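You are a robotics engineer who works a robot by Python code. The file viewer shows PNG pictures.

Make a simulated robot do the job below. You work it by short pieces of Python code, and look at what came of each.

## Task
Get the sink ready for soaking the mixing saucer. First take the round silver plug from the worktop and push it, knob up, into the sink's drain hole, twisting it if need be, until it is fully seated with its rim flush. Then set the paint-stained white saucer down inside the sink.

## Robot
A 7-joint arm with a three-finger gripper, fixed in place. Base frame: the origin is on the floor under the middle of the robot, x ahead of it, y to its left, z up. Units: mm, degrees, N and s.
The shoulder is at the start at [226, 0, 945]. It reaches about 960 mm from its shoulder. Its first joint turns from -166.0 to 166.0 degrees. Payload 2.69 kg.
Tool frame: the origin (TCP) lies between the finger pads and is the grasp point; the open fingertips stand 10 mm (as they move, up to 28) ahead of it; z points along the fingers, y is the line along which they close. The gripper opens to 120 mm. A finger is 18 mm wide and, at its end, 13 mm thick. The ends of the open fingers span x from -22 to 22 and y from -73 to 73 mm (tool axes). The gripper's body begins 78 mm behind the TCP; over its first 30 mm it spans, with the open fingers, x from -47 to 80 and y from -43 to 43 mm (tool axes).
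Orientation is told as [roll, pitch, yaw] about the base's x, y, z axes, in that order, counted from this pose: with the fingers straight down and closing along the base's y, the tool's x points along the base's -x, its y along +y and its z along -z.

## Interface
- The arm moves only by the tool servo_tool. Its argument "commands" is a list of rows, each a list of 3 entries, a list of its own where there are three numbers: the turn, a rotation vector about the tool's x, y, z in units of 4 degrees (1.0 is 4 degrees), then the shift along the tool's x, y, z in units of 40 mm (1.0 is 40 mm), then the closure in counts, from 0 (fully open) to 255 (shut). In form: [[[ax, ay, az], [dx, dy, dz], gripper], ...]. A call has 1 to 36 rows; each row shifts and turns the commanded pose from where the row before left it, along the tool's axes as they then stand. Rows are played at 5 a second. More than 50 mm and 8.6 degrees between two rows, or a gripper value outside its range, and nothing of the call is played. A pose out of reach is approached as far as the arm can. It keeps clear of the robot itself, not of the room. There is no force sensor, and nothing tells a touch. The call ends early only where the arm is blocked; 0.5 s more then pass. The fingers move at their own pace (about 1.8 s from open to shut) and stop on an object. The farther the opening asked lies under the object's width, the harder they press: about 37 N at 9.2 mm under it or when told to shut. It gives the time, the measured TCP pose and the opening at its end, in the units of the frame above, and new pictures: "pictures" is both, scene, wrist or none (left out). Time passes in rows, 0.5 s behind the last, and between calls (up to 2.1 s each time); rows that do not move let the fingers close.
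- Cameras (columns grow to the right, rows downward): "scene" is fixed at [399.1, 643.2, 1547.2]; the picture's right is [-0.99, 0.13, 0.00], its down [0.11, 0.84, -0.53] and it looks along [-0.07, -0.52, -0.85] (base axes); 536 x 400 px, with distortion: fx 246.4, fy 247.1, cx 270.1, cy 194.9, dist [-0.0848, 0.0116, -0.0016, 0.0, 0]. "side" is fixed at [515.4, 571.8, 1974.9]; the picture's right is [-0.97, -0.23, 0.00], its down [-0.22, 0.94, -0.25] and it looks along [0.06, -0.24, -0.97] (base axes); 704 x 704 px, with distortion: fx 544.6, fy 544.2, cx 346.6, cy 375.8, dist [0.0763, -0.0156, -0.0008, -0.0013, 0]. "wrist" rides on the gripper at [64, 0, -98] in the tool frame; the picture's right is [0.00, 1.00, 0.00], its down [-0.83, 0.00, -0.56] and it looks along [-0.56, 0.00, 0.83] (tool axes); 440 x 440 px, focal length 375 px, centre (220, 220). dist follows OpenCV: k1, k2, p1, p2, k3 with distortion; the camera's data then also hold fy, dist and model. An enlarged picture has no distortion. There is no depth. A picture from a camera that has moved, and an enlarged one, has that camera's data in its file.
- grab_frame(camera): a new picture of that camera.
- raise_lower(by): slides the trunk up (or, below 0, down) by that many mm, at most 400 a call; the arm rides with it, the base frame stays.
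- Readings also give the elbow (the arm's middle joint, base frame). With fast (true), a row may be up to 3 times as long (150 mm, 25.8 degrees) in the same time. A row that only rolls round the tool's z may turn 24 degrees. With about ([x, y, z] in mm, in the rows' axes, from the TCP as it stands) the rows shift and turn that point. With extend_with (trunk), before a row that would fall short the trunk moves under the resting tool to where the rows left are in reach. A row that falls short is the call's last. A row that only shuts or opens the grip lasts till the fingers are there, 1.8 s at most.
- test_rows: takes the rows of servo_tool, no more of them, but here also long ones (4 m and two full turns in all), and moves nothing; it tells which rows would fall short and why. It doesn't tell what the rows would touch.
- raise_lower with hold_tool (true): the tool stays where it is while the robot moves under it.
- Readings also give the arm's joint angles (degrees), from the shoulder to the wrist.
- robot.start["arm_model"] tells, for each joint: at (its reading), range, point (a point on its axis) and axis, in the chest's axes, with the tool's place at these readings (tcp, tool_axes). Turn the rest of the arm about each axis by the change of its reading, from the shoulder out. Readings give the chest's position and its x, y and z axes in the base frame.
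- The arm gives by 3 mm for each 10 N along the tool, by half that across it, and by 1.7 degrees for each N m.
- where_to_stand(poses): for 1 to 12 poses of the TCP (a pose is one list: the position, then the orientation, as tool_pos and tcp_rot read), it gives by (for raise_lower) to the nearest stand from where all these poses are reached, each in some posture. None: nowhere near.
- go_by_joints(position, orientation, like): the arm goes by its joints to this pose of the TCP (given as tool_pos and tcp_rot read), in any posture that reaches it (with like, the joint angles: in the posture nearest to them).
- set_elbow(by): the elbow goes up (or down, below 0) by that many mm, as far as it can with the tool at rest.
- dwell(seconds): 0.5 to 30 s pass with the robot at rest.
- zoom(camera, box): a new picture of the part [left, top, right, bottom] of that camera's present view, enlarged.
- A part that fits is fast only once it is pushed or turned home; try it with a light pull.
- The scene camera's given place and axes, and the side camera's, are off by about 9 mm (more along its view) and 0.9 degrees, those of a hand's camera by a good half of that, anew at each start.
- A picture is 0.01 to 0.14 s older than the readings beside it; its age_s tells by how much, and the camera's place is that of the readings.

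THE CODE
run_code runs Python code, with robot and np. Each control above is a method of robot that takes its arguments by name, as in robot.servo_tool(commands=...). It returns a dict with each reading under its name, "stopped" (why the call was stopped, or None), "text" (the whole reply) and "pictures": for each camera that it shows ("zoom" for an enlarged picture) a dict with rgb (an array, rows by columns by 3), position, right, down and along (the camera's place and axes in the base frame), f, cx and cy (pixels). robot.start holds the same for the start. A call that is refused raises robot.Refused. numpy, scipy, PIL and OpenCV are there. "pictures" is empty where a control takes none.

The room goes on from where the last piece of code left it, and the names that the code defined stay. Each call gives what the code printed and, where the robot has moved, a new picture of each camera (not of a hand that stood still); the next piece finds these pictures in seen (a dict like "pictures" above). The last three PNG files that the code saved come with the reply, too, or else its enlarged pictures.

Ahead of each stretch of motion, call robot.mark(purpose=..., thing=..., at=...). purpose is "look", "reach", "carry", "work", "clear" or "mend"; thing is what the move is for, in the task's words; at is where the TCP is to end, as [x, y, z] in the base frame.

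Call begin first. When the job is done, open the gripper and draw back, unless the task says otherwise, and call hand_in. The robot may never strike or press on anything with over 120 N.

Request:
begin()

```text
The code runs in /workdir/runs/start0.
clock: 0.0
tool_pos: [83.7, 410.9, 1092.4]
tcp_rot: [-0.1, 0.1, 0.1]
grip_width: 119.9
joint angles: [-55.6, 123.7, -63.2, 84.8, -55.0, 115.0, -23.4]
elbow: [365.8, 257.4, 1160.0]
trunk travel left (down, up): [-522.0, 92.0]
chest position: [126.3, 0.2, 943.8]
chest axes: [[1.0, 0.0004, 0.0], [-0.0004, 1.0, 0.0], [0.0, 0.0, 1.0]]
at 0 s; pictures: scene, wrist, side
```

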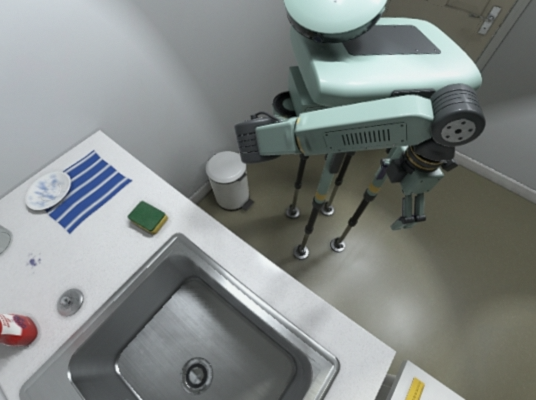

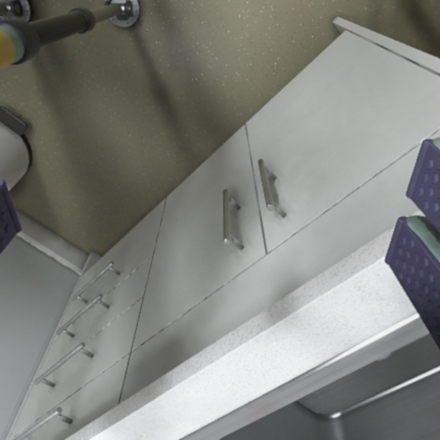

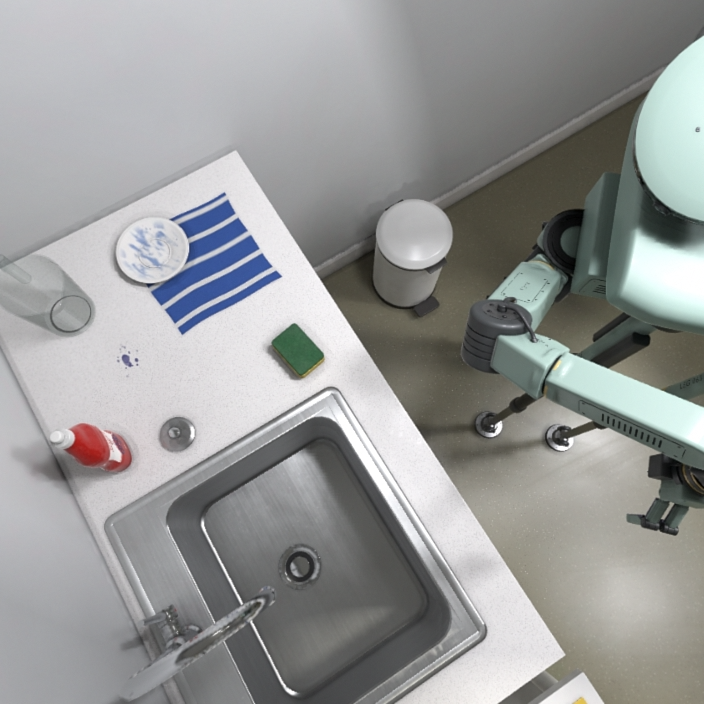

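```python
import json
print({k:(v if k!='pictures' else list(v)) for k,v in robot.start.items()})
for k,p in robot.start['pictures'].items():
    print(k,{a:b for a,b in p.items() if a!='rgb'})
from PIL import Image
def sv(p,n): Image.fromarray(np.asarray(p['rgb']).astype('uint8')).save(n)
z1=robot.zoom(camera='side',box=[130,385,230,485])['pictures']['zoom']; sv(z1,'z1.png')
z2=robot.zoom(camera='side',box=[245,510,355,620])['pictures']['zoom']; sv(z2,'z2.png')
z3=robot.zoom(camera='side',box=[92,190,212,310])['pictures']['zoom']; sv(z3,'z3.png')
print({a:b for a,b in z1.items() if a!='rgb'}, z1['rgb'].shape)
```

```text
{'stopped': None, 'text': 'clock: 0.0\ntool_pos: [83.7, 410.9, 1092.4]\ntcp_rot: [-0.1, 0.1, 0.1]\ngrip_width: 119.9\njoint angles: [-55.6, 123.7, -63.2, 84.8, -55.0, 115.0, -23.4]\nelbow: [365.8, 257.4, 1160.0]\ntrunk travel left (down, up): [-522.0, 92.0]\nchest position: [126.3, 0.2, 943.8]\nchest axes: [[1.0, 0.0004, 0.0], [-0.0004, 1.0, 0.0], [0.0, 0.0, 1.0]]', 'clock': 0.0, 'tool_pos': [83.7, 410.9, 1092.4], 'tcp_rot': [-0.1, 0.1, 0.1], 'grip_width': 119.9, 'joint angles': [-55.6, 123.7, -63.2, 84.8, -55.0, 115.0, -23.4], 'elbow': [365.8, 257.4, 1160.0], 'trunk travel left (down, up)': [-522.0, 92.0], 'chest position': [126.3, 0.2, 943.8], 'chest axes': [[1.0, 0.0004, 0.0], [-0.0004, 1.0, 0.0], [0.0, 0.0, 1.0]], 'pictures': ['scene', 'wrist', 'side'], 'arm_model': {'at': [-55.57, 123.72, -63.23, 84.8, -55.04, 115.03, -23.42], 'range': [[-164.0, 164.0], [-66.0, 124.0], [-147.0, 147.0], [2.0, 147.0], [-164.0, 164.0], [-115.0, 115.0], [-172.0, 172.0]], 'point': [[100.0, 0.0, 100.0], [100.0, 0.0, 0.0], [150.8, 74.1, 60.0], [238.3, 257.5, 213.1], [161.9, 322.1, 280.2], [-41.7, 410.1, 383.8], [-41.7, 410.1, 313.8]], 'axis': [[0.0, 0.0, -1.0], [0.8248,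 -0.5654, 0.0], [0.4703, 0.6861, 0.5551], [0.0913, -0.6635, 0.7426], [-0.8315, 0.3595, 0.4234], [-0.3967, -0.918, 0.0003], [-0.0005, -0.0001, -1.0]], 'slides': [False, False, False, False, False, False, False], 'tcp': [-41.8, 410.1, 148.4], 'tool_axes': [[-1.0, -0.0008, 0.0005], [-0.0008, 1.0, -0.0001], [-0.0005, -0.0001, -1.0]]}}
scene {'position': array([ 399.1,  643.2, 1547.2]), 'right': array([-0.9911,  0.1333,  0.    ]), 'down': array([ 0.1131,  0.8407, -0.5296]), 'along': array([-0.0706, -0.5249, -0.8482]), 'f': 246.4, 'cx': 270.1, 'cy': 194.9, 'fy': 247.1, 'dist': array([-0.0848,  0.0116, -0.0016,  0.    ,  0.    ]), 'model': 'radial', 'age_s': 0.037}
wrist {'position': array([  20.7,  409.9, 1191.1]), 'right': array([-0.006 ,  1.    , -0.0015]), 'down': array([0.8312, 0.0058, 0.5559]), 'along': array([ 0.5559,  0.0022, -0.8312]), 'f': 374.9, 'cx': 220.0, 'cy': 220.0, 'age_s': 0.038}
side {'position': array([ 515.4,  571.8, 1974.9]), 'right': array([-0.9741, -0.2263,  0.    ]), 'down': array([-0.2191,  0.943 , -0.2507]), 'along': array([ 0.0567, -0.2442, -0.9681]), 'f': 544.6, 'cx': 346.6, 'cy': 375.8, 'fy': 544.2, 'dist': array([ 0.0763, -0.0156, -0.0008, -0.0013,  0.    ]), 'model': 'radial', 'age_s': 0.05}
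{'position': array([ 515.4,  571.8, 1974.9]), 'right': array([-0.9741, -0.2263,  0.    ]), 'down': array([-0.2191,  0.943 , -0.2507]), 'along': array([ 0.0567, -0.2442, -0.9681]), 'f': 3854.3, 'cx': 1518.5, 'cy': -65.0, 'age_s': 0.05} (704, 704, 3)
at 0 s; pictures: z1.png, z2.png, z3.png
```

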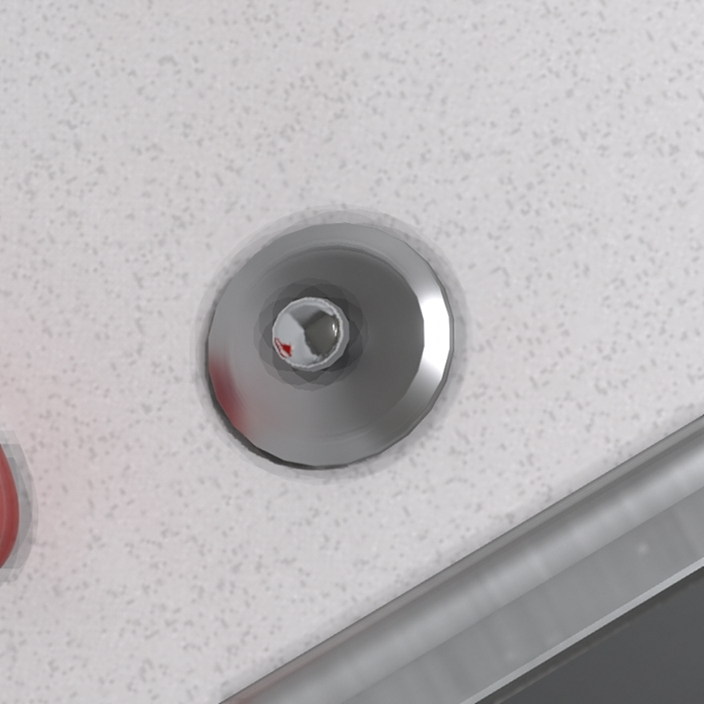

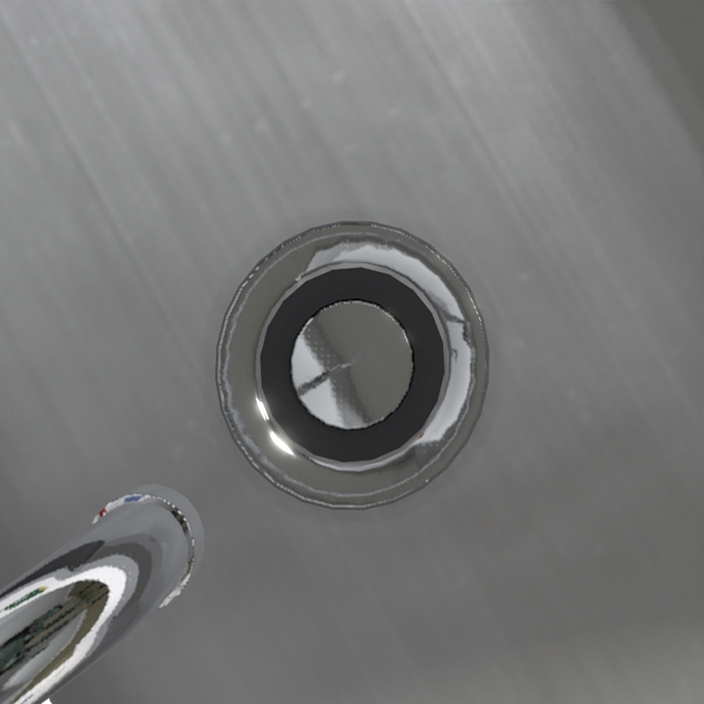

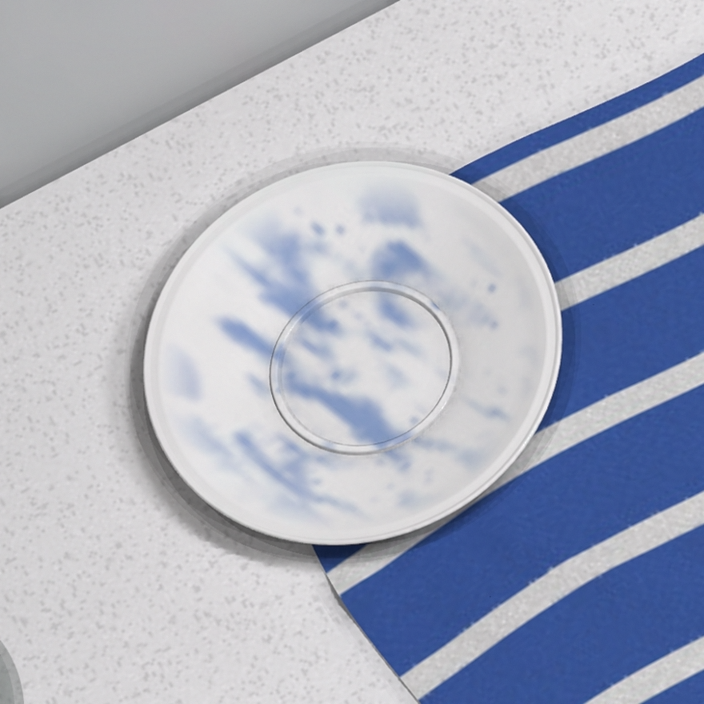

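```python
s1=robot.zoom(camera='scene',box=[40,272,100,332])['pictures']['zoom']; sv(s1,'z1.png')
s2=robot.zoom(camera='scene',box=[167,340,227,400])['pictures']['zoom']; sv(s2,'z2.png')
s3=robot.zoom(camera='scene',box=[12,155,82,225])['pictures']['zoom']; sv(s3,'z3.png')
for s in (s1,s2,s3): print({a:b for a,b in s.items() if a!='rgb'}, s['rgb'].shape)
```

```text
{'position': array([ 399.1,  643.2, 1547.2]), 'right': array([-0.9911,  0.1333,  0.    ]), 'down': array([ 0.1131,  0.8407, -0.5296]), 'along': array([-0.0706, -0.5249, -0.8482]), 'f': 1362.3, 'cx': 1471.2, 'cy': -449.1, 'age_s': 0.037} (396, 536, 3)
{'position': array([ 399.1,  643.2, 1547.2]), 'right': array([-0.9911,  0.1333,  0.    ]), 'down': array([ 0.1131,  0.8407, -0.5296]), 'along': array([-0.0706, -0.5249, -0.8482]), 'f': 1353.2, 'cx': 697.3, 'cy': -824.0, 'age_s': 0.037} (396, 536, 3)
{'position': array([ 399.1,  643.2, 1547.2]), 'right': array([-0.9911,  0.1333,  0.    ]), 'down': array([ 0.1131,  0.8407, -0.5296]), 'along': array([-0.0706, -0.5249, -0.8482]), 'f': 1265.8, 'cx': 1508.4, 'cy': 222.3, 'age_s': 0.037} (396, 536, 3)
at 0 s; pictures: z1.png, z2.png, z3.png
```

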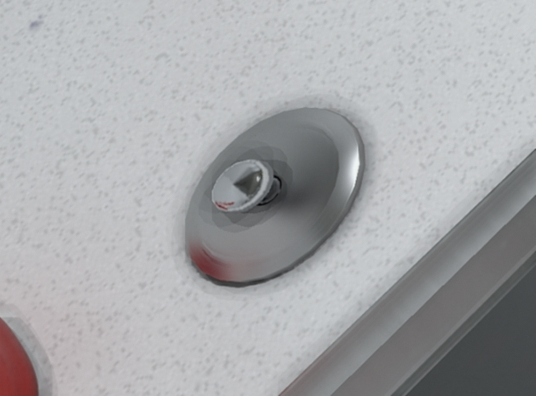

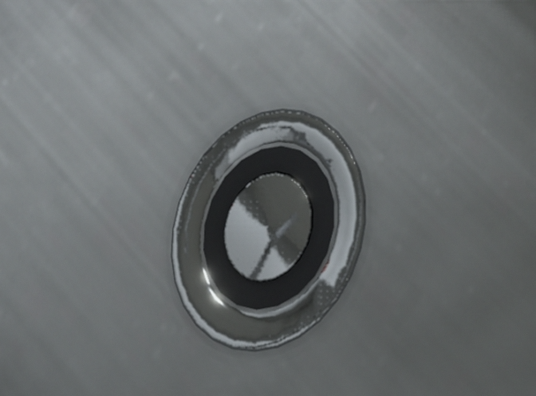

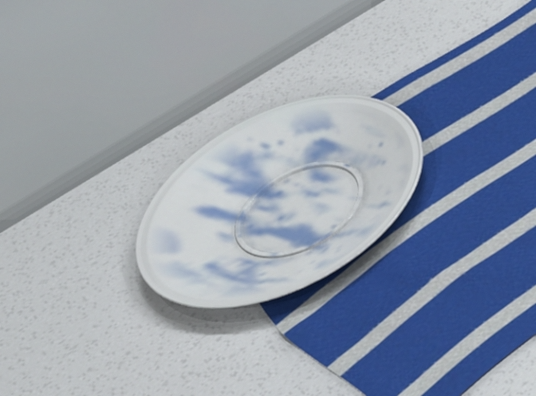

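```python
import cv2
np.set_printoptions(precision=1,suppress=True)
def ray(p,u,v):
    f=p['f']; fy=p.get('fy',f)
    if p.get('dist') is not None:
        K=np.array([[f,0,p['cx']],[0,fy,p['cy']],[0,0,1]])
        x,y=cv2.undistortPointsIter(np.array([[[u,v]]],float),K,np.array(p['dist'],float),None,None,(3,100,1e-9)).ravel()
    else: x,y=(u-p['cx'])/f,(v-p['cy'])/fy
    d=x*np.array(p['right'])+y*np.array(p['down'])+np.array(p['along'])
    return np.array(p['position'],float),d/np.linalg.norm(d)
def proj(p,X):
    d=np.array(X,float)-p['position']
    x,y,z=d@p['right'],d@p['down'],d@p['along']
    x/=z;y/=z
    if p.get('dist') is not None:
        k1,k2,p1,p2,k3=p['dist']; r2=x*x+y*y; k=1+k1*r2+k2*r2*r2+k3*r2**3
        x,y=x*k+2*p1*x*y+p2*(r2+2*x*x),y*k+p1*(r2+2*y*y)+2*p2*x*y
    return np.array([p['cx']+p['f']*x,p['cy']+p.get('fy',p['f'])*y])
def tri(*rs):
    A=np.zeros((3,3));b=np.zeros(3)
    for o,d in rs:
        M=np.eye(3)-np.outer(d,d);A+=M;b+=M@o
    X=np.linalg.solve(A,b)
    return X,np.array([np.linalg.norm(np.cross(X-o,d)) for o,d in rs])
def onz(p,u,v,z):
    o,d=ray(p,u,v); return o+d*(z-o[2])/d[2]
SC=robot.start['pictures']['scene'];SD=robot.start['pictures']['side'];W0=robot.start['pictures']['wrist']
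print('knob',tri(ray(z1,310,333),ray(s1,241,185)))
print('plug',tri(ray(z1,331,345),ray(s1,275,197)))
print('drain',tri(ray(z2,353,365),ray(s2,269,230)))
print('drain mid',tri(ray(z2,353,364),ray(s2,268,227)))
print('saucer',tri(ray(z3,353,352),ray(s3,280,202)))
print('saucer ring',tri(ray(z3,364,367),ray(s3,299,210)))
for n,a,b in [('corner',(236,150),(100,130)),('corner2',(565,655),(396,351)),('towel1',(226,193),(94,150)),('towel2',(281,276),(132,180)),('towel3',(183,334),(70,234)),('sinkc',(335,388),(179,233)),('sinkc2',(486,632),(339,364)),('blot',(127,358),(33,262)),('sponge',(299,349),(147,216))]:
    print(n,tri(ray(SD,*a),ray(SC,*b)))
```

```text
knob (array([862.5, 501.5, 965.6]), array([7.2, 7.2]))
plug (array([863. , 502.7, 946. ]), array([8., 8.]))
drain (array([583.6, 687.3, 841.6]), array([5.1, 5.1]))
drain mid (array([583.5, 686.4, 843.7]), array([4.7, 4.7]))
saucer (array([1027.7,  155.2,  947.9]), array([12.9, 12.9]))
saucer ring (array([1027.3,  154.3,  936.5]), array([12., 12.]))
corner (array([ 939.9, -129. ,  919.8]), array([14.1, 14.1]))
corner2 (array([-13.3, 736.1, 628.1]), array([8.4, 8.4]))
towel1 (array([928.8, -17. , 928.8]), array([14., 14.]))
towel2 (array([765.1, 139.5, 930. ]), array([11.6, 11.6]))
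towel3 (array([918.9, 308.9, 935.1]), array([10.8, 10.8]))
sinkc (array([599. , 348.4, 944.4]), array([10.1, 10.1]))
sinkc2 (array([ 337.2,  662.3, 1293.4]), array([7., 7.]))
blot (array([1009.2,  381.2,  933. ]), array([10.4, 10.4]))
sponge (array([684.7, 293.2, 960.1]), array([11.5, 11.5]))
at 0 s; pictures: none, as the robot has not moved
```

```python
a1=robot.zoom(camera='side',box=[80,370,500,704])['pictures']['zoom']; sv(a1,'z1.png')
a2=robot.zoom(camera='scene',box=[0,200,360,400])['pictures']['zoom']; sv(a2,'z2.png')
a3=robot.zoom(camera='scene',box=[350,100,490,240])['pictures']['zoom']; sv(a3,'z3.png')
for s in (a1,a2,a3): print({a:b for a,b in s.items() if a!='rgb'}, s['rgb'].shape)
```

```text
{'position': array([ 515.4,  571.8, 1974.9]), 'right': array([-1. , -0.2,  0. ]), 'down': array([-0.2,  0.9, -0.3]), 'along': array([ 0.1, -0.2, -1. ]), 'f': 925.2, 'cx': 444.5, 'cy': 84.3, 'age_s': 0.05} (704, 704, 3)
{'position': array([ 399.1,  643.2, 1547.2]), 'right': array([-1. ,  0.1,  0. ]), 'down': array([ 0.1,  0.8, -0.5]), 'along': array([-0.1, -0.5, -0.8]), 'f': 319.8, 'cx': 409.9, 'cy': 81.8, 'age_s': 0.037} (396, 536, 3)
{'position': array([ 399.1,  643.2, 1547.2]), 'right': array([-1. ,  0.1,  0. ]), 'down': array([ 0.1,  0.8, -0.5]), 'along': array([-0.1, -0.5, -0.8]), 'f': 645.1, 'cx': -150.2, 'cy': 267.7, 'age_s': 0.037} (396, 536, 3)
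at 0 s; pictures: z1.png, z2.png, z3.png
```

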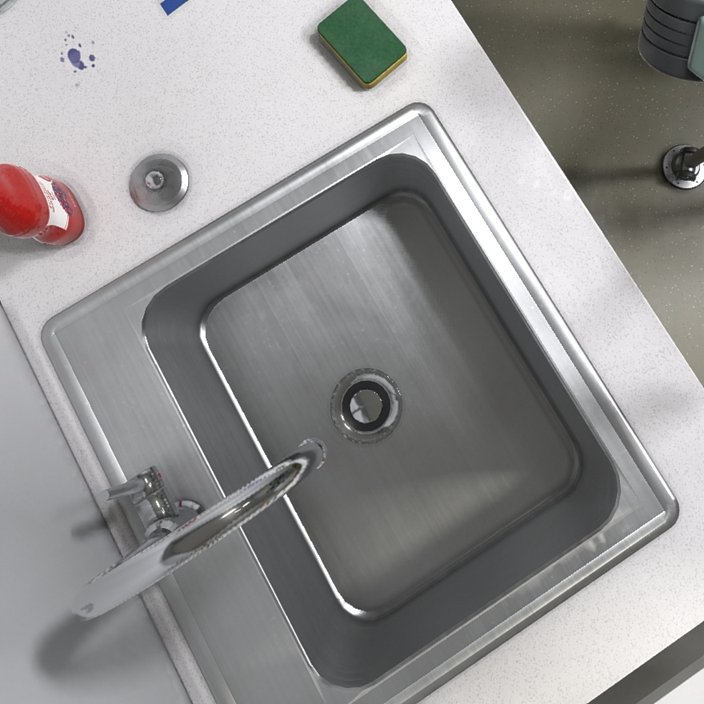

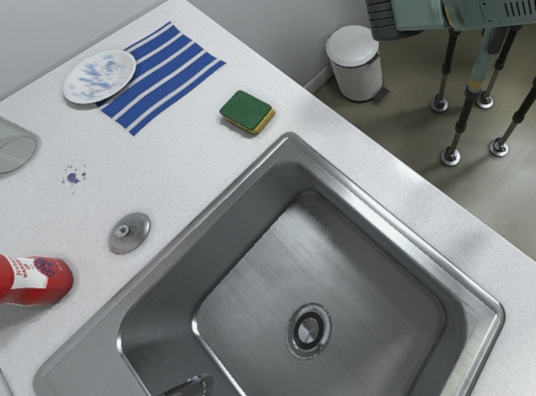

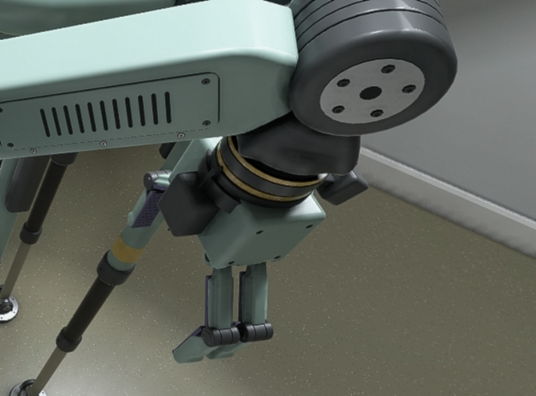

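```python
np.set_printoptions(precision=2,suppress=True)
def ortho(p,x0,x1,y0,y1,z,s=1.0):
    xs=np.arange(x0,x1,1/s);ys=np.arange(y1,y0,-1/s)
    X,Y=np.meshgrid(xs,ys);P=np.stack([X,Y,np.full_like(X,z)],-1).reshape(-1,3)
    uv=proj(p,P)
    return cv2.remap(np.asarray(p['rgb']).astype('uint8'),uv[0].reshape(X.shape).astype('f4'),uv[1].reshape(X.shape).astype('f4'),cv2.INTER_CUBIC)
for z in (900,930,950):
    print(z,'plug d',np.linalg.norm(onz(z1,208,360,z)-onz(z1,454,330,z)),np.linalg.norm(onz(z1,345,223,z)-onz(z1,317,467,z)),
     'saucer d',np.linalg.norm(onz(z3,144,370,z)-onz(z3,562,335,z)),np.linalg.norm(onz(z3,375,161,z)-onz(z3,332,544,z)))
for z in (720,760,800,840):
    print(z,'drain',onz(z2,353,365,z),onz(s2,269,230,z),np.linalg.norm(onz(z2,217,365,z)-onz(z2,489,365,z)),np.linalg.norm(onz(s2,170,260,z)-onz(s2,366,200,z)),np.linalg.norm(onz(z2,260,365,z)-onz(z2,446,365,z)))
o1=ortho(SD,0,1300,-200,1100,930,0.7);o2=ortho(SC,0,1300,-200,1100,930,0.7)
for o in (o1,o2):
    for x in range(0,1300,100):
        cv2.line(o,(int(x*.7),0),(int(x*.7),910),(255,255,0),1);cv2.putText(o,str(x),(int(x*.7)+2,12),0,0.4,(255,0,0))
    for y in range(-200,1100,100):
        cv2.line(o,(0,int((1100-y)*.7)),(910,int((1100-y)*.7)),(255,255,0),1);cv2.putText(o,str(y),(2,int((1100-y)*.7)-2),0,0.4,(255,0,0))
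Image.fromarray(o1).save('z1.png');Image.fromarray(o2).save('z2.png')
```

```text
900 plug d 68.83710326367532 68.82222288406659 saucer d 152.14458899856288 153.66470501444672
930 plug d 66.91588910616264 66.90142403159483 saucer d 147.8982984878579 149.37598871485287
950 plug d 65.63507966782088 65.62089146328022 saucer d 145.0674381473877 146.51684451512372
720 drain [590.15 694.04 720.  ] [616.4  700.76 720.  ] 92.15424264196386 94.04598008015383 63.01723945369572
760 drain [587.77 690.14 760.  ] [605.9  697.98 760.  ] 89.21682156803087 89.49830212656809 61.00856180755044
800 drain [585.39 686.25 800.  ] [595.39 695.19 800.  ] 86.27940049409787 84.95062417298224 58.99988416140506
840 drain [583.   682.35 840.  ] [584.88 692.41 840.  ] 83.34197942016473 80.40294621939651 56.99120651525968
at 0 s; pictures: z1.png, z2.png
```

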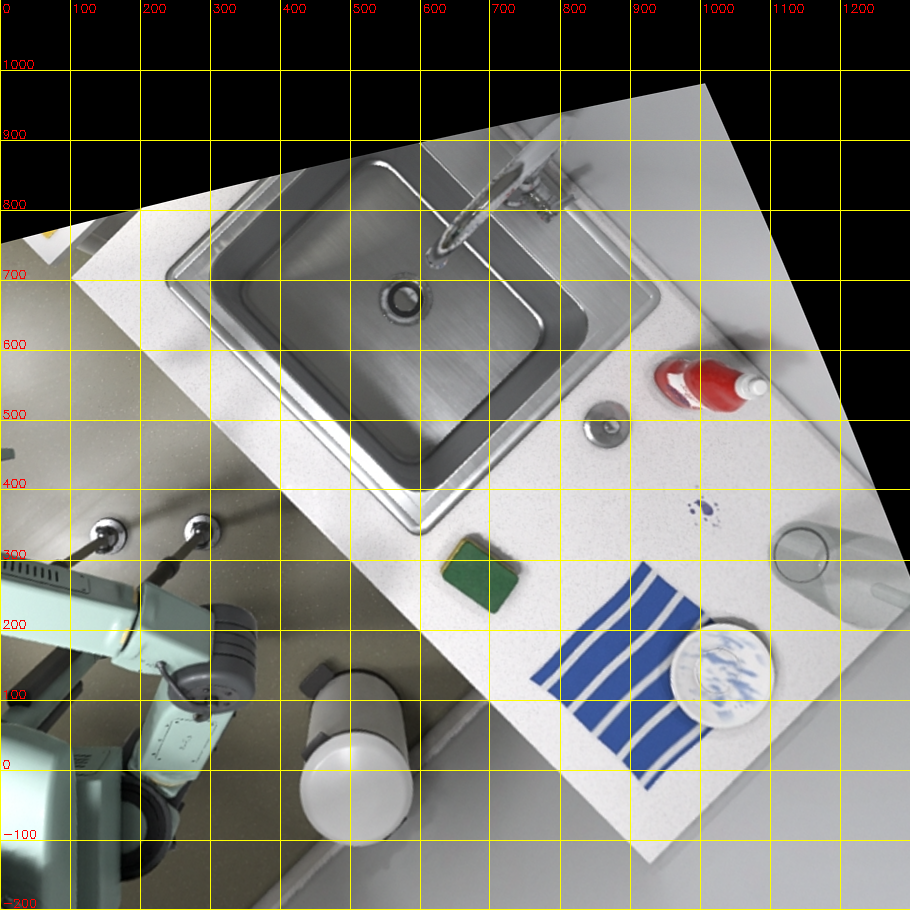

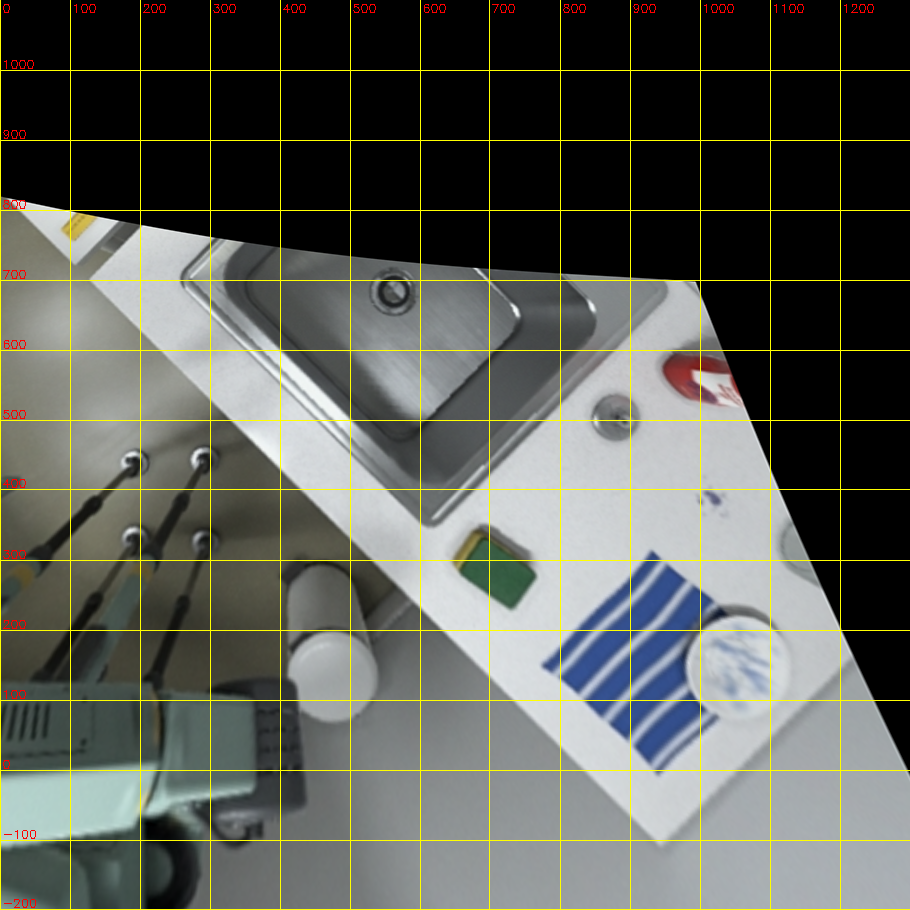

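```python
from scipy.spatial.transform import Rotation as Rot, Slerp
from scipy.optimize import least_squares
AM=robot.start['arm_model']
q0=np.array(AM['at']);PT=np.array(AM['point']);AX=np.array(AM['axis']);AX/=np.linalg.norm(AX,axis=1)[:,None]
RNG=np.array(AM['range'])
R0=np.diag([-1.,1,-1])
def rpy2R(r): return Rot.from_euler('xyz',r,degrees=True).as_matrix()@R0
def R2rpy(R): return Rot.from_matrix(R@R0.T).as_euler('xyz',degrees=True)
def fk(q,ch=(126.3,0.2,943.8)):
    R=np.eye(3);t=np.zeros(3);pts=[]
    for i in range(7):
        pts.append(R@PT[i]+t)
        Ri=Rot.from_rotvec(AX[i]*np.radians(q[i]-q0[i])).as_matrix()
        t=R@(PT[i]-Ri@PT[i])+t;R=R@Ri
    return R@np.array(AM['tcp'])+t+ch,R@np.array(AM['tool_axes']).T,np.array(pts)+ch
print(fk(q0))
def ik(p,R,qi,ch=(126.3,0.2,943.8),w=0.02):
    def f(q):
        a,b,_=fk(q,ch)
        return np.r_[a-p,Rot.from_matrix(b@R.T).as_rotvec()*300,w*(q-qi)]
    r=least_squares(f,np.clip(qi,RNG[:,0]+.1,RNG[:,1]-.1),bounds=(RNG[:,0],RNG[:,1]))
    return r.x,np.linalg.norm(r.fun[:6])
def toolR(bear,tilt,roll=0):
    # fingers lean 'tilt' from straight down toward 'bear'; roll about tool z
    return rpy2R([0,-tilt,bear])@Rot.from_euler('z',roll,degrees=True).as_matrix()
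print(toolR(0,30))
for name,p,b in (('plug',[866,500,950],38),('drain',[592,690,775],62)):
  for tilt in (20,25,30,35,40):
    for roll in (0,180):
        R=toolR(b,tilt,roll)
        try: r=robot.where_to_stand(poses=[list(map(float,np.r_[p,R2rpy(R)]))]); t=r['text']
        except robot.Refused as e: t=str(e)
        print(name,tilt,roll,t.replace('\n',' | ')[:160])
```

```text
(array([  84.5,  410.3, 1092.2]), array([[-1., -0., -0.],
       [-0.,  1., -0.],
       [ 0., -0., -1.]]), array([[ 226.3,    0.2, 1043.8],
       [ 226.3,    0.2,  943.8],
       [ 277.1,   74.3, 1003.8],
       [ 364.6,  257.7, 1156.9],
       [ 288.2,  322.3, 1224. ],
       [  84.6,  410.3, 1327.6],
       [  84.6,  410.3, 1257.6]]))
[[-0.87  0.    0.5 ]
 [ 0.    1.    0.  ]
 [-0.5   0.   -0.87]]
plug 20 0 by: None
plug 20 180 by: None
plug 25 0 by: None
plug 25 180 by: None
plug 30 0 by: None
plug 30 180 by: None
plug 35 0 by: None
plug 35 180 by: None
plug 40 0 by: 0.0
plug 40 180 by: 0.0
drain 20 0 by: None
drain 20 180 by: None
drain 25 0 by: 0.0
drain 25 180 by: 0.0
drain 30 0 by: 0.0
drain 30 180 by: 0.0
drain 35 0 by: 0.0
drain 35 180 by: 0.0
drain 40 0 by: 0.0
drain 40 180 by: 0.0
at 0 s; pictures: scene, wrist, side
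```

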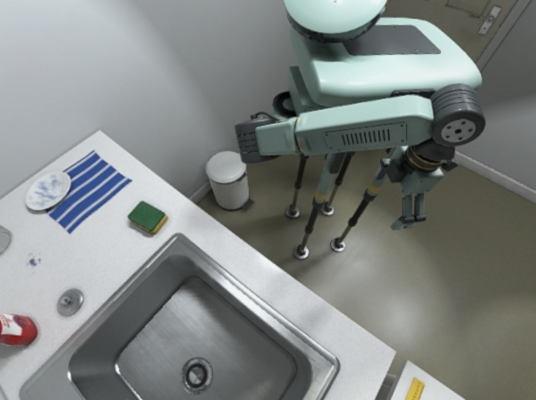

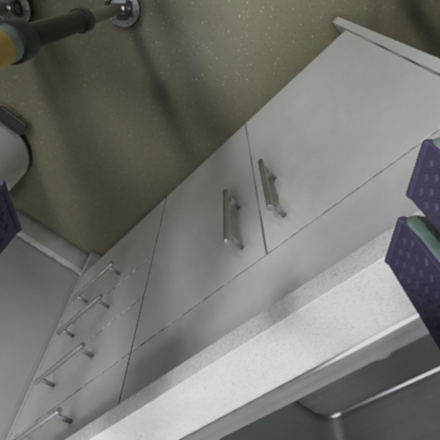

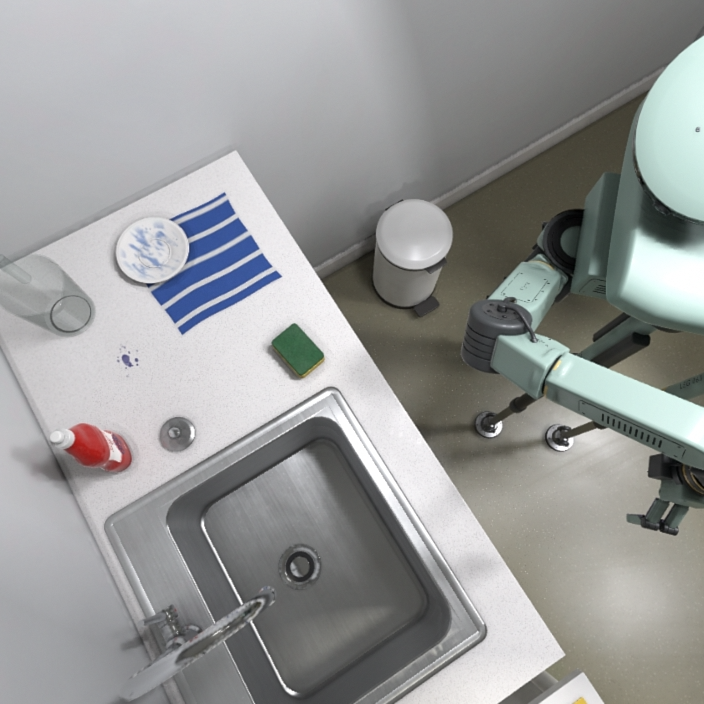

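```python
ST={'p':np.array(robot.start['tool_pos']),'R':rpy2R(robot.start['tcp_rot']),'q':np.array(robot.start['joint angles']),'ch':np.array(robot.start['chest position'])}
def rows_from(poses,p,R):
    rows=[]
    for P,Q,g in poses:
        rv=Rot.from_matrix(R.T@Q).as_rotvec(degrees=True); d=R.T@(np.array(P)-p)
        rows.append([[float(x) for x in rv/4],[float(x) for x in d/40],float(g)])
        p=np.array(P,float);R=Q
    return rows
for tilt in (28,32,35,38):
    R=toolR(38,tilt)
    rows=rows_from([([450,400,1120],toolR(30,20),0),([780,440,1060],R,0),([855,492,972],R,0)],ST['p'],ST['R'])
    print(tilt,robot.test_rows(commands=rows)['text'])
    for dz in (0,90):
        q,e=ik(np.array([855,492,972]),R,np.array([-38,110,0,40,0,60,0.]),ch=(126.3,0.2,943.8+dz));print('  ',dz,q,e,fk(q,(126.3,0.2,943.8+dz))[2][[3,5]].ravel())
```

```text
28 would fall short: row 1, 2, 3 (row 1: joint 2, 6 at its end (1 is at the shoulder); short by 353.0 mm and 34.0 degrees; the last pose is in reach with the trunk moved by 50.0 mm; with extend_with the robot looks for a place from which the rows are in reach)
   0 [ -29.82  108.97  -88.98   15.58  -89.71   80.41 -172.  ] 3.3483600743777298 [ 503.93  200.01 1061.45  764.75  421.73 1178.25]
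   90 [ -18.39  103.82  -93.18   38.48  -88.26   72.41 -159.92] 0.027658638923952095 [ 547.33  144.08 1117.93  767.91  423.98 1179.86]
32 would fall short: row 1, 2 (row 1: joint 2, 6 at its end (1 is at the shoulder); short by 353.0 mm and 34.0 degrees; another posture of the arm reaches the last pose; with extend_with the robot looks for a place from which the rows are in reach)
   0 [-38.04  92.44  -0.    32.49  -0.02 -92.93   0.03] 0.02815055789786368 [ 508.39  220.9   994.43  756.74  415.18 1171.63]
   90 [-38.04  77.81   0.    47.5   -0.03 -93.31   0.03] 0.020902273553484257 [ 509.31  221.63  992.33  756.73  415.18 1171.63]
35 would fall short: row 1, 2 (row 1: joint 2, 6 at its end (1 is at the shoulder); short by 353.0 mm and 34.0 degrees; another posture of the arm reaches the last pose; with extend_with the robot looks for a place from which the rows are in reach)
   0 [-38.04  87.92  -0.    41.03  -0.03 -93.94   0.03] 0.022660378033759688 [ 510.65  222.68  966.01  748.64  408.85 1164.83]
   90 [-38.05  74.71   0.01  52.92  -0.03 -92.63   0.02] 0.01944464630130787 [ 507.12  219.94  972.96  748.63  408.85 1164.82]
38 would fall short: row 1, 2 (row 1: joint 2, 6 at its end (1 is at the shoulder); short by 353.0 mm and 34.0 degrees; another posture of the arm reaches the last pose; with extend_with the robot looks for a place from which the rows are in reach)
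   0 [-38.04  84.34   0.    47.55  -0.03 -93.88   0.02] 0.020301155020907673 [ 511.19  223.1   943.45  740.83  402.75 1157.49]
   90 [-38.05  71.91   0.01  57.62  -0.04 -91.52   0.02] 0.018499158017409992 [ 504.44  217.85  955.61  740.83  402.75 1157.49]
at 0 s; pictures: scene, wrist, side
```

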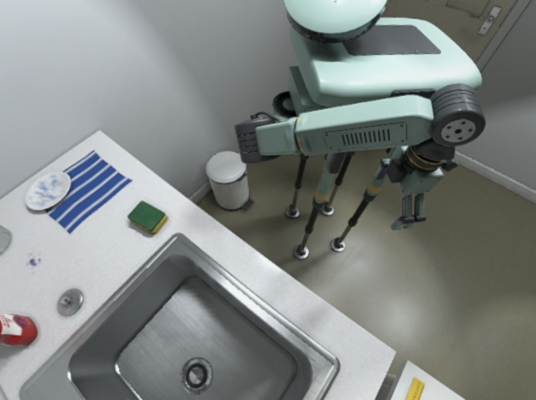

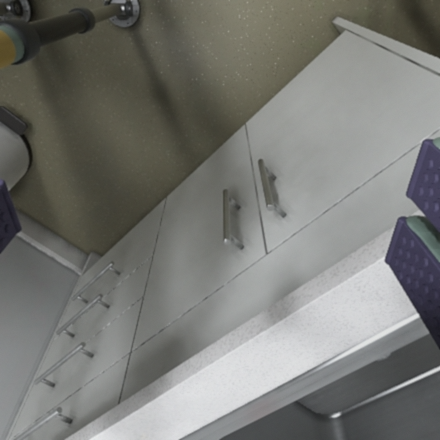

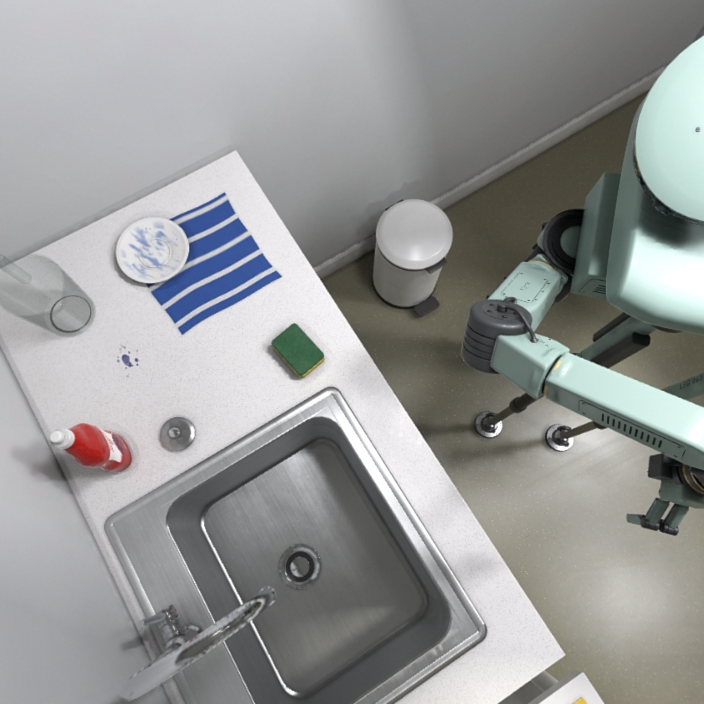

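```python
chU=(126.3,0.2,943.8+85)
def ik3(p,R,q3,qi,ch):
    def f(q):
        a,b,_=fk(q,ch)
        return np.r_[a-p,Rot.from_matrix(b@R.T).as_rotvec()*300,(q[2]-q3)*0.3,0.002*(q-qi)]
    r=least_squares(f,np.clip(qi,RNG[:,0]+.1,RNG[:,1]-.1),bounds=(RNG[:,0],RNG[:,1]))
    return r.x,np.linalg.norm(r.fun[:6])
Rg=toolR(38,29,180)
pg=np.array([866,500,962])-22*Rg[:,2]
for nm,p,R in (('pre',pg-np.array([np.cos(.66)*90,np.sin(.66)*90,-85]),Rg),('grasp',pg,Rg),('drain',np.array([592,690,780])-22*toolR(65,29,180)[:,2],toolR(65,29,180)),('drain',np.array([592,690,780])-22*toolR(85,29,180)[:,2],toolR(85,29,180))):
    for q3 in (-100,-120,-140):
        q,e=ik3(p,R,q3,np.array([-25,110,q3,50,-40,60,10.]),chU)
        print(nm,p,q,round(e,2),fk(q,chU)[2][[3,5]].ravel())
print('spout',tri(ray(a1,312,453),ray(a2,205,383)))
```

```text
pre [ 786.5   438.25 1066.24] [  -3.1   122.77 -100.     65.16  -70.74   70.17   30.83] 0.0 [ 529.98   51.47 1218.52  696.53  368.03 1272.13]
pre [ 786.5   438.25 1066.24] [  -3.5   124.   -102.25   65.01  -68.52   69.     30.27] 0.46 [ 526.25   53.1  1223.92  696.94  368.35 1272.03]
pre [ 786.5   438.25 1066.24] [  -3.62  124.   -102.41   64.83  -68.41   69.     30.16] 0.98 [ 526.19   53.74 1223.84  697.4   368.71 1271.92]
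grasp [857.6  493.43 981.24] [ -19.25  107.02 -100.     37.1   -81.05   70.11   19.09] 0.0 [ 541.51  147.1  1128.32  767.64  423.21 1187.13]
grasp [857.6  493.43 981.24] [ -21.58  113.04 -120.     37.1   -60.96   64.05   16.82] 0.0 [ 529.53  153.04 1153.45  767.64  423.21 1187.13]
grasp [857.6  493.43 981.24] [ -25.89  117.68 -140.     37.09  -40.75   59.35   12.48] 0.0 [ 514.48  165.32 1172.08  767.64  423.21 1187.13]
drain [587.49 680.33 799.24] [ -31.58   93.44 -100.     60.86  -97.01   57.53   31.85] 0.0 [ 514.53  218.2  1044.33  539.22  576.92 1005.13]
drain [587.49 680.33 799.24] [ -35.49  104.07 -120.     60.85  -77.16   46.24   31.11] 0.0 [ 496.36  230.31 1099.21  539.22  576.92 1005.13]
drain [587.49 680.33 799.24] [ -42.51  112.04 -140.     60.84  -54.52   36.75   24.69] 0.0 [ 464.42  249.27 1138.82  539.22  576.92 1005.13]
drain [591.07 679.37 799.24] [ -30.17   93.02 -100.     56.35  -82.37   54.39    0.96] 0.0 [ 519.9   211.09 1041.7   581.09  565.7  1005.13]
drain [591.07 679.37 799.24] [ -33.75  102.77 -120.     56.34  -60.     44.58   -3.44] 0.0 [ 504.48  222.84 1091.17  581.09  565.7  1005.13]
drain [591.07 679.37 799.24] [ -40.22  110.17 -140.     56.34  -34.26   37.47  -13.46] 0.0 [ 476.78  241.74 1127.58  581.1   565.7  1005.13]
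spout (array([ 600.06,  698.46, 1143.97]), array([0.92, 0.92]))
at 0 s; pictures: none, as the robot has not moved
```

```python
LOG=[]
def upd(r):
    ST['p']=np.array(r['tool_pos']);ST['R']=rpy2R(r['tcp_rot']);ST['q']=np.array(r['joint angles']);ST['ch']=np.array(r['chest position']);ST['w']=r['grip_width']
    print(r['text'].replace('\n',' | ')[:600],'| stopped:',r['stopped'])
def wshot(name):
    w=robot.grab_frame(camera='wrist')['pictures']['wrist']
    z=robot.zoom(camera='wrist',box=[0,0,440,440])['pictures']['zoom']
    LOG.append((name,ST['p'].copy(),ST['R'].copy(),w,z));return w
pre=pg-120*Rg[:,2]
qpre,e=ik3(pre,Rg,-100,np.array([-25,110,-100,50,-40,60,10.]),chU);print(pre,qpre,e)
for s in np.linspace(0,1,9):
    a,b,c=fk(q0+(qpre-q0)*s,chU);print(a,b[:,2],c[3])
robot.mark(purpose='reach',thing='round silver plug',at=[float(x) for x in pg])
r=robot.raise_lower(by=85);upd(r)
W1=wshot('up')
```

```text
[ 811.75  457.62 1086.2 ] [ -11.02  119.83 -100.     50.3   -72.37   75.04   24.05] 4.2222921122876355e-05
[  84.5  410.3 1177.2] [-0. -0. -1.] [ 364.6  257.7 1241.9]
[ 133.19  466.33 1164.25] [-0.06  0.03 -1.  ] [ 390.1   246.28 1237.27]
[ 198.78  516.32 1150.59] [-0.09  0.09 -0.99] [ 414.81  232.15 1232.53]
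[ 280.48  555.49 1136.62] [-0.09  0.16 -0.98] [ 438.43  215.34 1227.69]
[ 376.08  579.23 1122.9 ] [-0.05  0.23 -0.97] [ 460.65  195.91 1222.77]
[ 482.04  583.56 1110.14] [ 0.02  0.29 -0.96] [ 481.13  173.95 1217.78]
[ 593.68  565.54 1099.17] [ 0.13  0.32 -0.94] [ 499.58  149.62 1212.74]
[ 705.53  523.56 1090.89] [ 0.25  0.33 -0.91] [ 515.69  123.1  1207.67]
[ 811.75  457.62 1086.2 ] [ 0.38  0.3  -0.87] [ 529.17   94.63 1202.57]
clock: 1.6 | tool_pos: [84.5, 409.6, 1177.4] | tcp_rot: [-0.1, 0.2, 0.0] | grip_width: 119.9 | joint angles: [-55.5, 123.6, -63.1, 84.9, -55.1, 115.1, -23.3] | elbow: [367.1, 259.2, 1244.0] | trunk travel left (down, up): [-607.0, 7.0] | chest position: [126.4, 0.3, 1028.7] | chest axes: [[1.0, 0.0, -0.0001], [0.0, 1.0, -0.0001], [0.0001, 0.0001, 1.0]] | stopped: None
at 2 s; pictures: scene, wrist, side, 039_zoom.png
```

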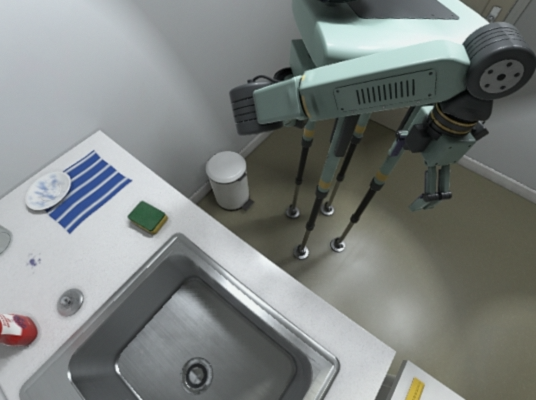

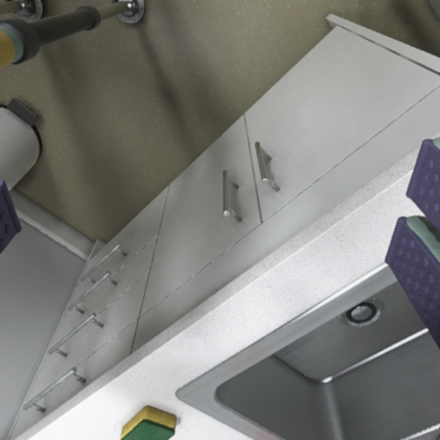

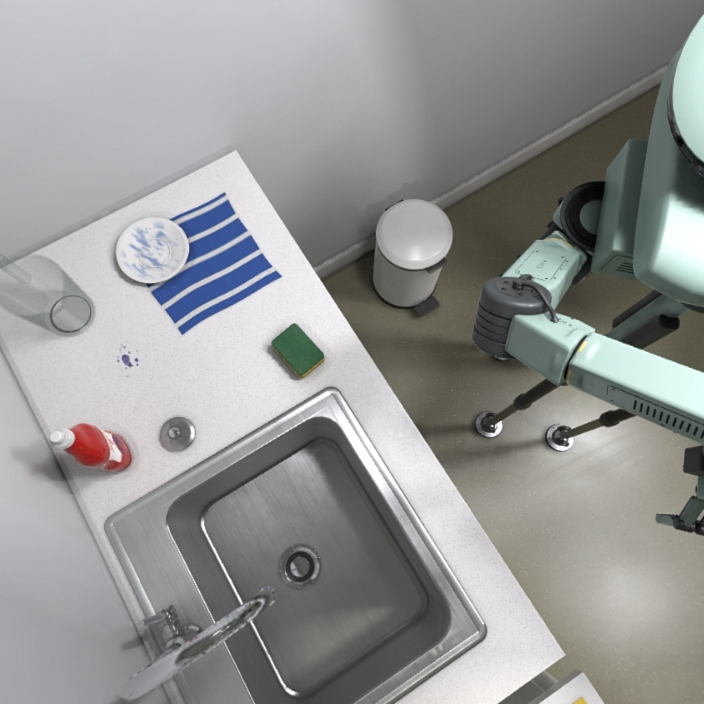

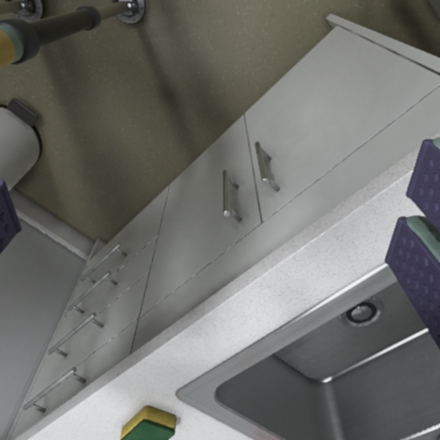

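```python
w1d=robot.zoom(camera='wrist',box=[322,275,402,355])['pictures']['zoom']; sv(w1d,'z1.png')
w1c=robot.zoom(camera='wrist',box=[110,330,220,440])['pictures']['zoom']; sv(w1c,'z2.png')
print(tri(ray(W1,362,313),ray(z2,353,365)),tri(ray(W1,362,313),ray(s2,269,230)))
print(tri(ray(W1,177,393),ray(SD,335,388)),tri(ray(W1,177,393),ray(SC,179,233)))
def smooth(n):
    t=np.arange(1,n+1)/n
    return t*t*(3-2*t)
def trap(n,a=0.25):
    t=(np.arange(n)+.5)/n
    v=np.minimum(1,np.minimum(t/a,(1-t)/a));return np.cumsum(v)/v.sum()
def path(p0,R0_,p1,R1,g0,g1,n,via=None,prof=trap):
    rv=Rot.from_matrix(R0_.T@R1).as_rotvec();out=[]
    for s in prof(n):
        if via is None: P=p0+(p1-p0)*s
        else: P=(1-s)**2*p0+2*s*(1-s)*np.array(via)+s*s*p1
        out.append((P,R0_@Rot.from_rotvec(rv*s).as_matrix(),g0+(g1-g0)*s))
    return out
ps=path(ST['p'],ST['R'],pre,Rg,0,140,28,via=[430,520,1120])
rows=rows_from(ps,ST['p'],ST['R'])
print(max(np.linalg.norm(r[0])*4 for r in rows),max(np.linalg.norm(r[1])*40 for r in rows))
print(robot.test_rows(commands=rows)['text'])
q=ST['q'].copy()
for P,Q,g in ps[::3]:
    q,e=ik(P,Q,q,ST['ch']);print(P,Q[:,2],q,round(e,1))
```

```text
(array([586.88, 692.8 , 757.46]), array([2.62, 2.62])) (array([609.69, 702.87, 737.84]), array([3.91, 3.91]))
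(array([593.51, 339.8 , 924.67]), array([3.31, 3.31])) (array([617.36, 339.99, 909.43]), array([0.3, 0.3]))
6.822022279558457 35.9950835829956
every row is in reach
[  86.85  410.35 1177.01] [-0.  0. -1.] [-55.12 123.53 -62.94  85.05 -55.03 114.96 -23.  ] 0.0
[ 122.21  421.1  1171.22] [-0.01  0.03 -1.  ] [-49.14 122.55 -61.78  87.54 -56.47 113.39 -20.04] 0.0
[ 200.67  441.6  1158.92] [-0.02  0.11 -0.99] [-37.4  120.12 -60.19  91.4  -60.42 110.24 -14.04] 0.0
[ 301.85  461.39 1144.13] [ 0.01  0.2  -0.98] [-25.09 117.08 -60.12  93.4  -66.4  106.23  -7.02] 0.0
[ 404.51  474.13 1130.3 ] [ 0.06  0.27 -0.96] [-15.71 114.45 -61.87  92.34 -72.89 101.97  -0.08] 0.0
[ 508.65  479.81 1117.43] [ 0.13  0.33 -0.94] [ -9.35 112.35 -64.93  88.13 -79.46  97.56   7.19] 0.0
[ 614.27  478.44 1105.52] [ 0.22  0.35 -0.91] [ -6.2  110.75 -68.76  80.33 -85.81  93.26  14.69] 0.0
[ 718.8   470.3  1094.83] [ 0.31  0.33 -0.89] [ -6.66 109.58 -72.85  68.03 -91.53  89.32  21.46] 0.0
[ 788.41  461.27 1088.29] [ 0.37  0.31 -0.88] [ -9.61 109.02 -75.64  55.76 -94.99  86.81  24.66] 0.0
[ 811.75  457.62 1086.2 ] [ 0.38  0.3  -0.87] [-11.35 108.9  -76.59  50.35 -96.09  85.94  25.19] 0.0
at 2 s; pictures: scene, wrist, side, z1.png, z2.png
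```

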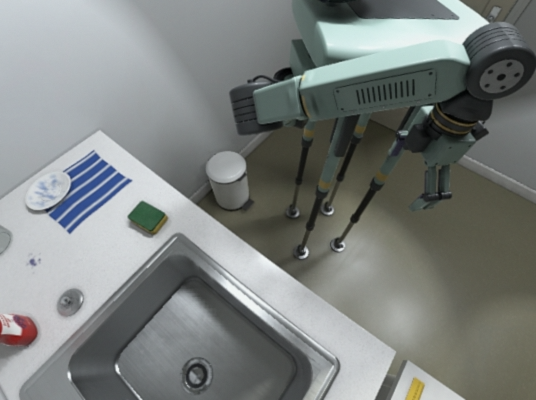

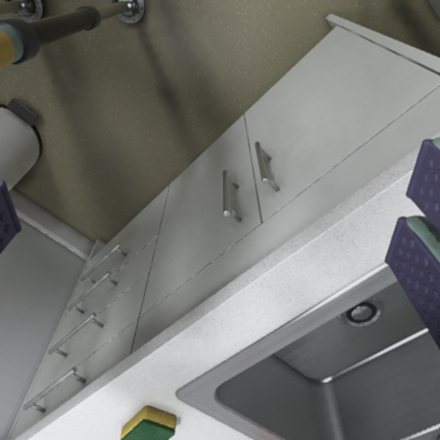

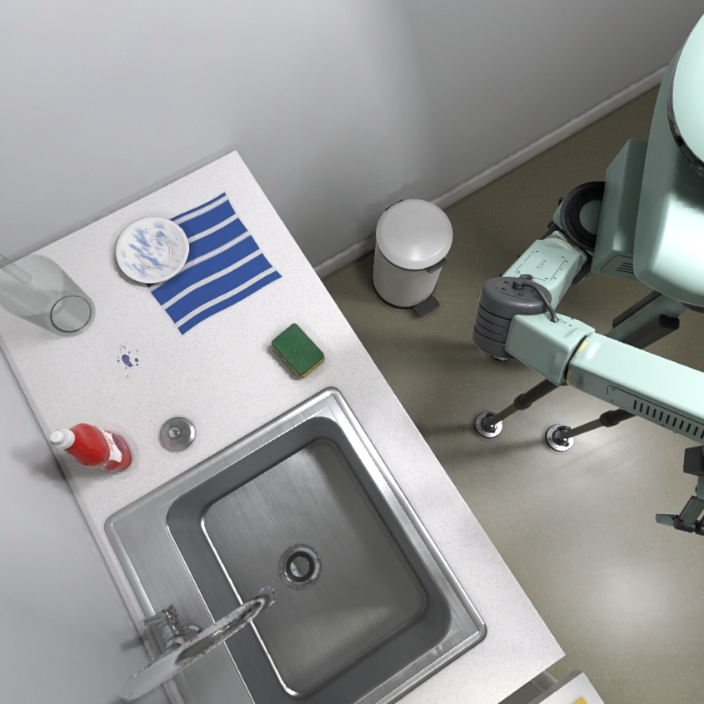

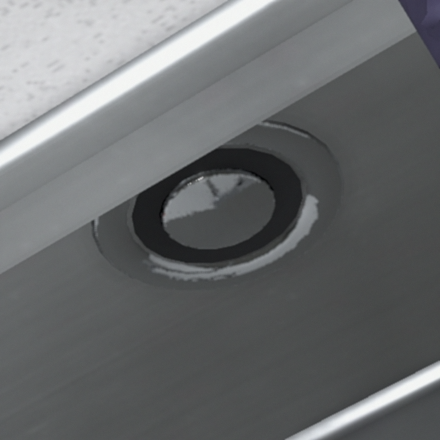

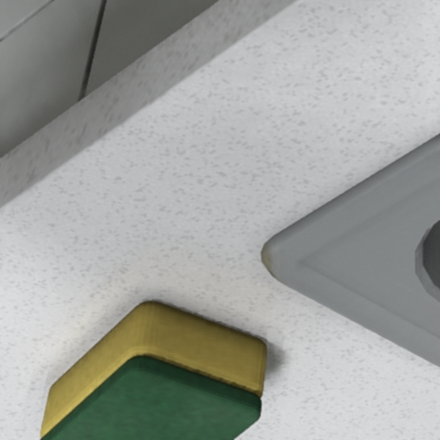

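```python
TS=[robot.zoom(camera='side',box=[x,y,x+150,y+150])['pictures']['zoom'] for x,y in ((90,350),(200,280),(80,230),(130,140),(300,380),(400,500),(170,450))]
TC=[robot.zoom(camera='scene',box=[x,y,x+120,y+90])['pictures']['zoom'] for x,y in ((10,250),(90,190),(10,140),(170,220),(270,300))]
TW=[robot.zoom(camera='wrist',box=[x,y,x+110,y+110])['pictures']['zoom'] for x,y in ((60,330),(180,270),(290,180))]+[w1c]
Image.new('RGB',(8,8)).save('z1.png')
r=robot.servo_tool(commands=rows);upd(r)
W2=wshot('pre')
print(proj(W2,[866,500,945]))
```

```text
clock: 7.6 | tool_pos: [809.9, 458.5, 1087.4] | tcp_rot: [-0.1, 29.2, -142.2] | grip_width: 54.6 | joint angles: [-11.0, 109.5, -77.7, 51.0, -94.9, 85.2, 25.8] | elbow: [550.8, 98.3, 1154.9] | joints allow a turn about the tool's z of: [150.0, -190.0] | trunk travel left (down, up): [-607.0, 7.0] | chest position: [125.9, 0.7, 1029.5] | chest axes: [[1.0, 0.0, -0.0001], [0.0, 1.0, 0.0], [0.0001, 0.0, 1.0]] | stopped: None
[222.17  98.37]
at 8 s; pictures: scene, wrist, side, z1.png
```

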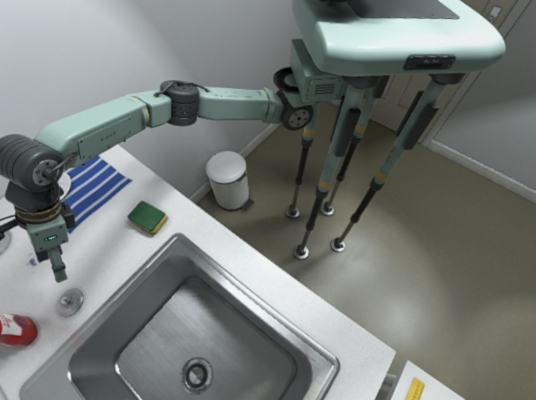

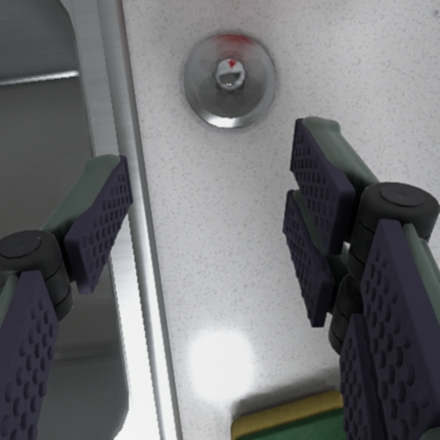

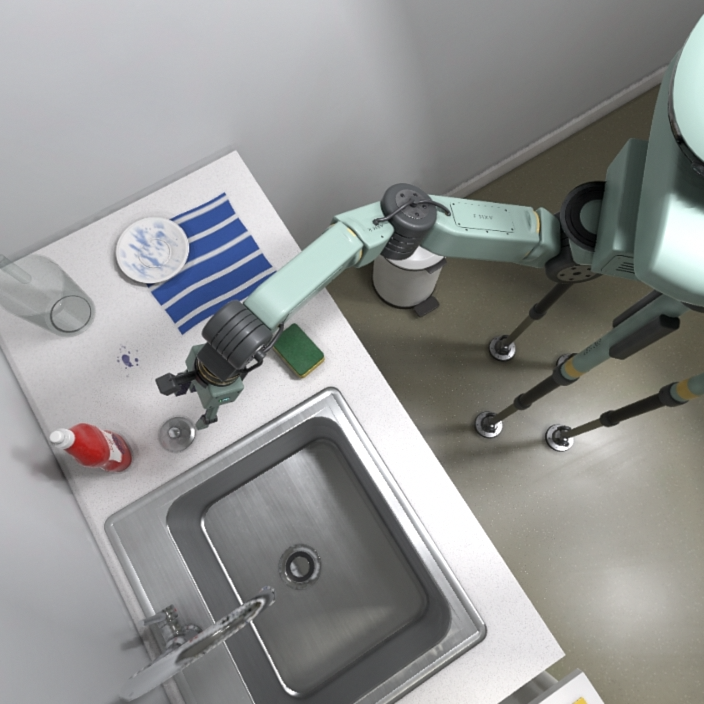

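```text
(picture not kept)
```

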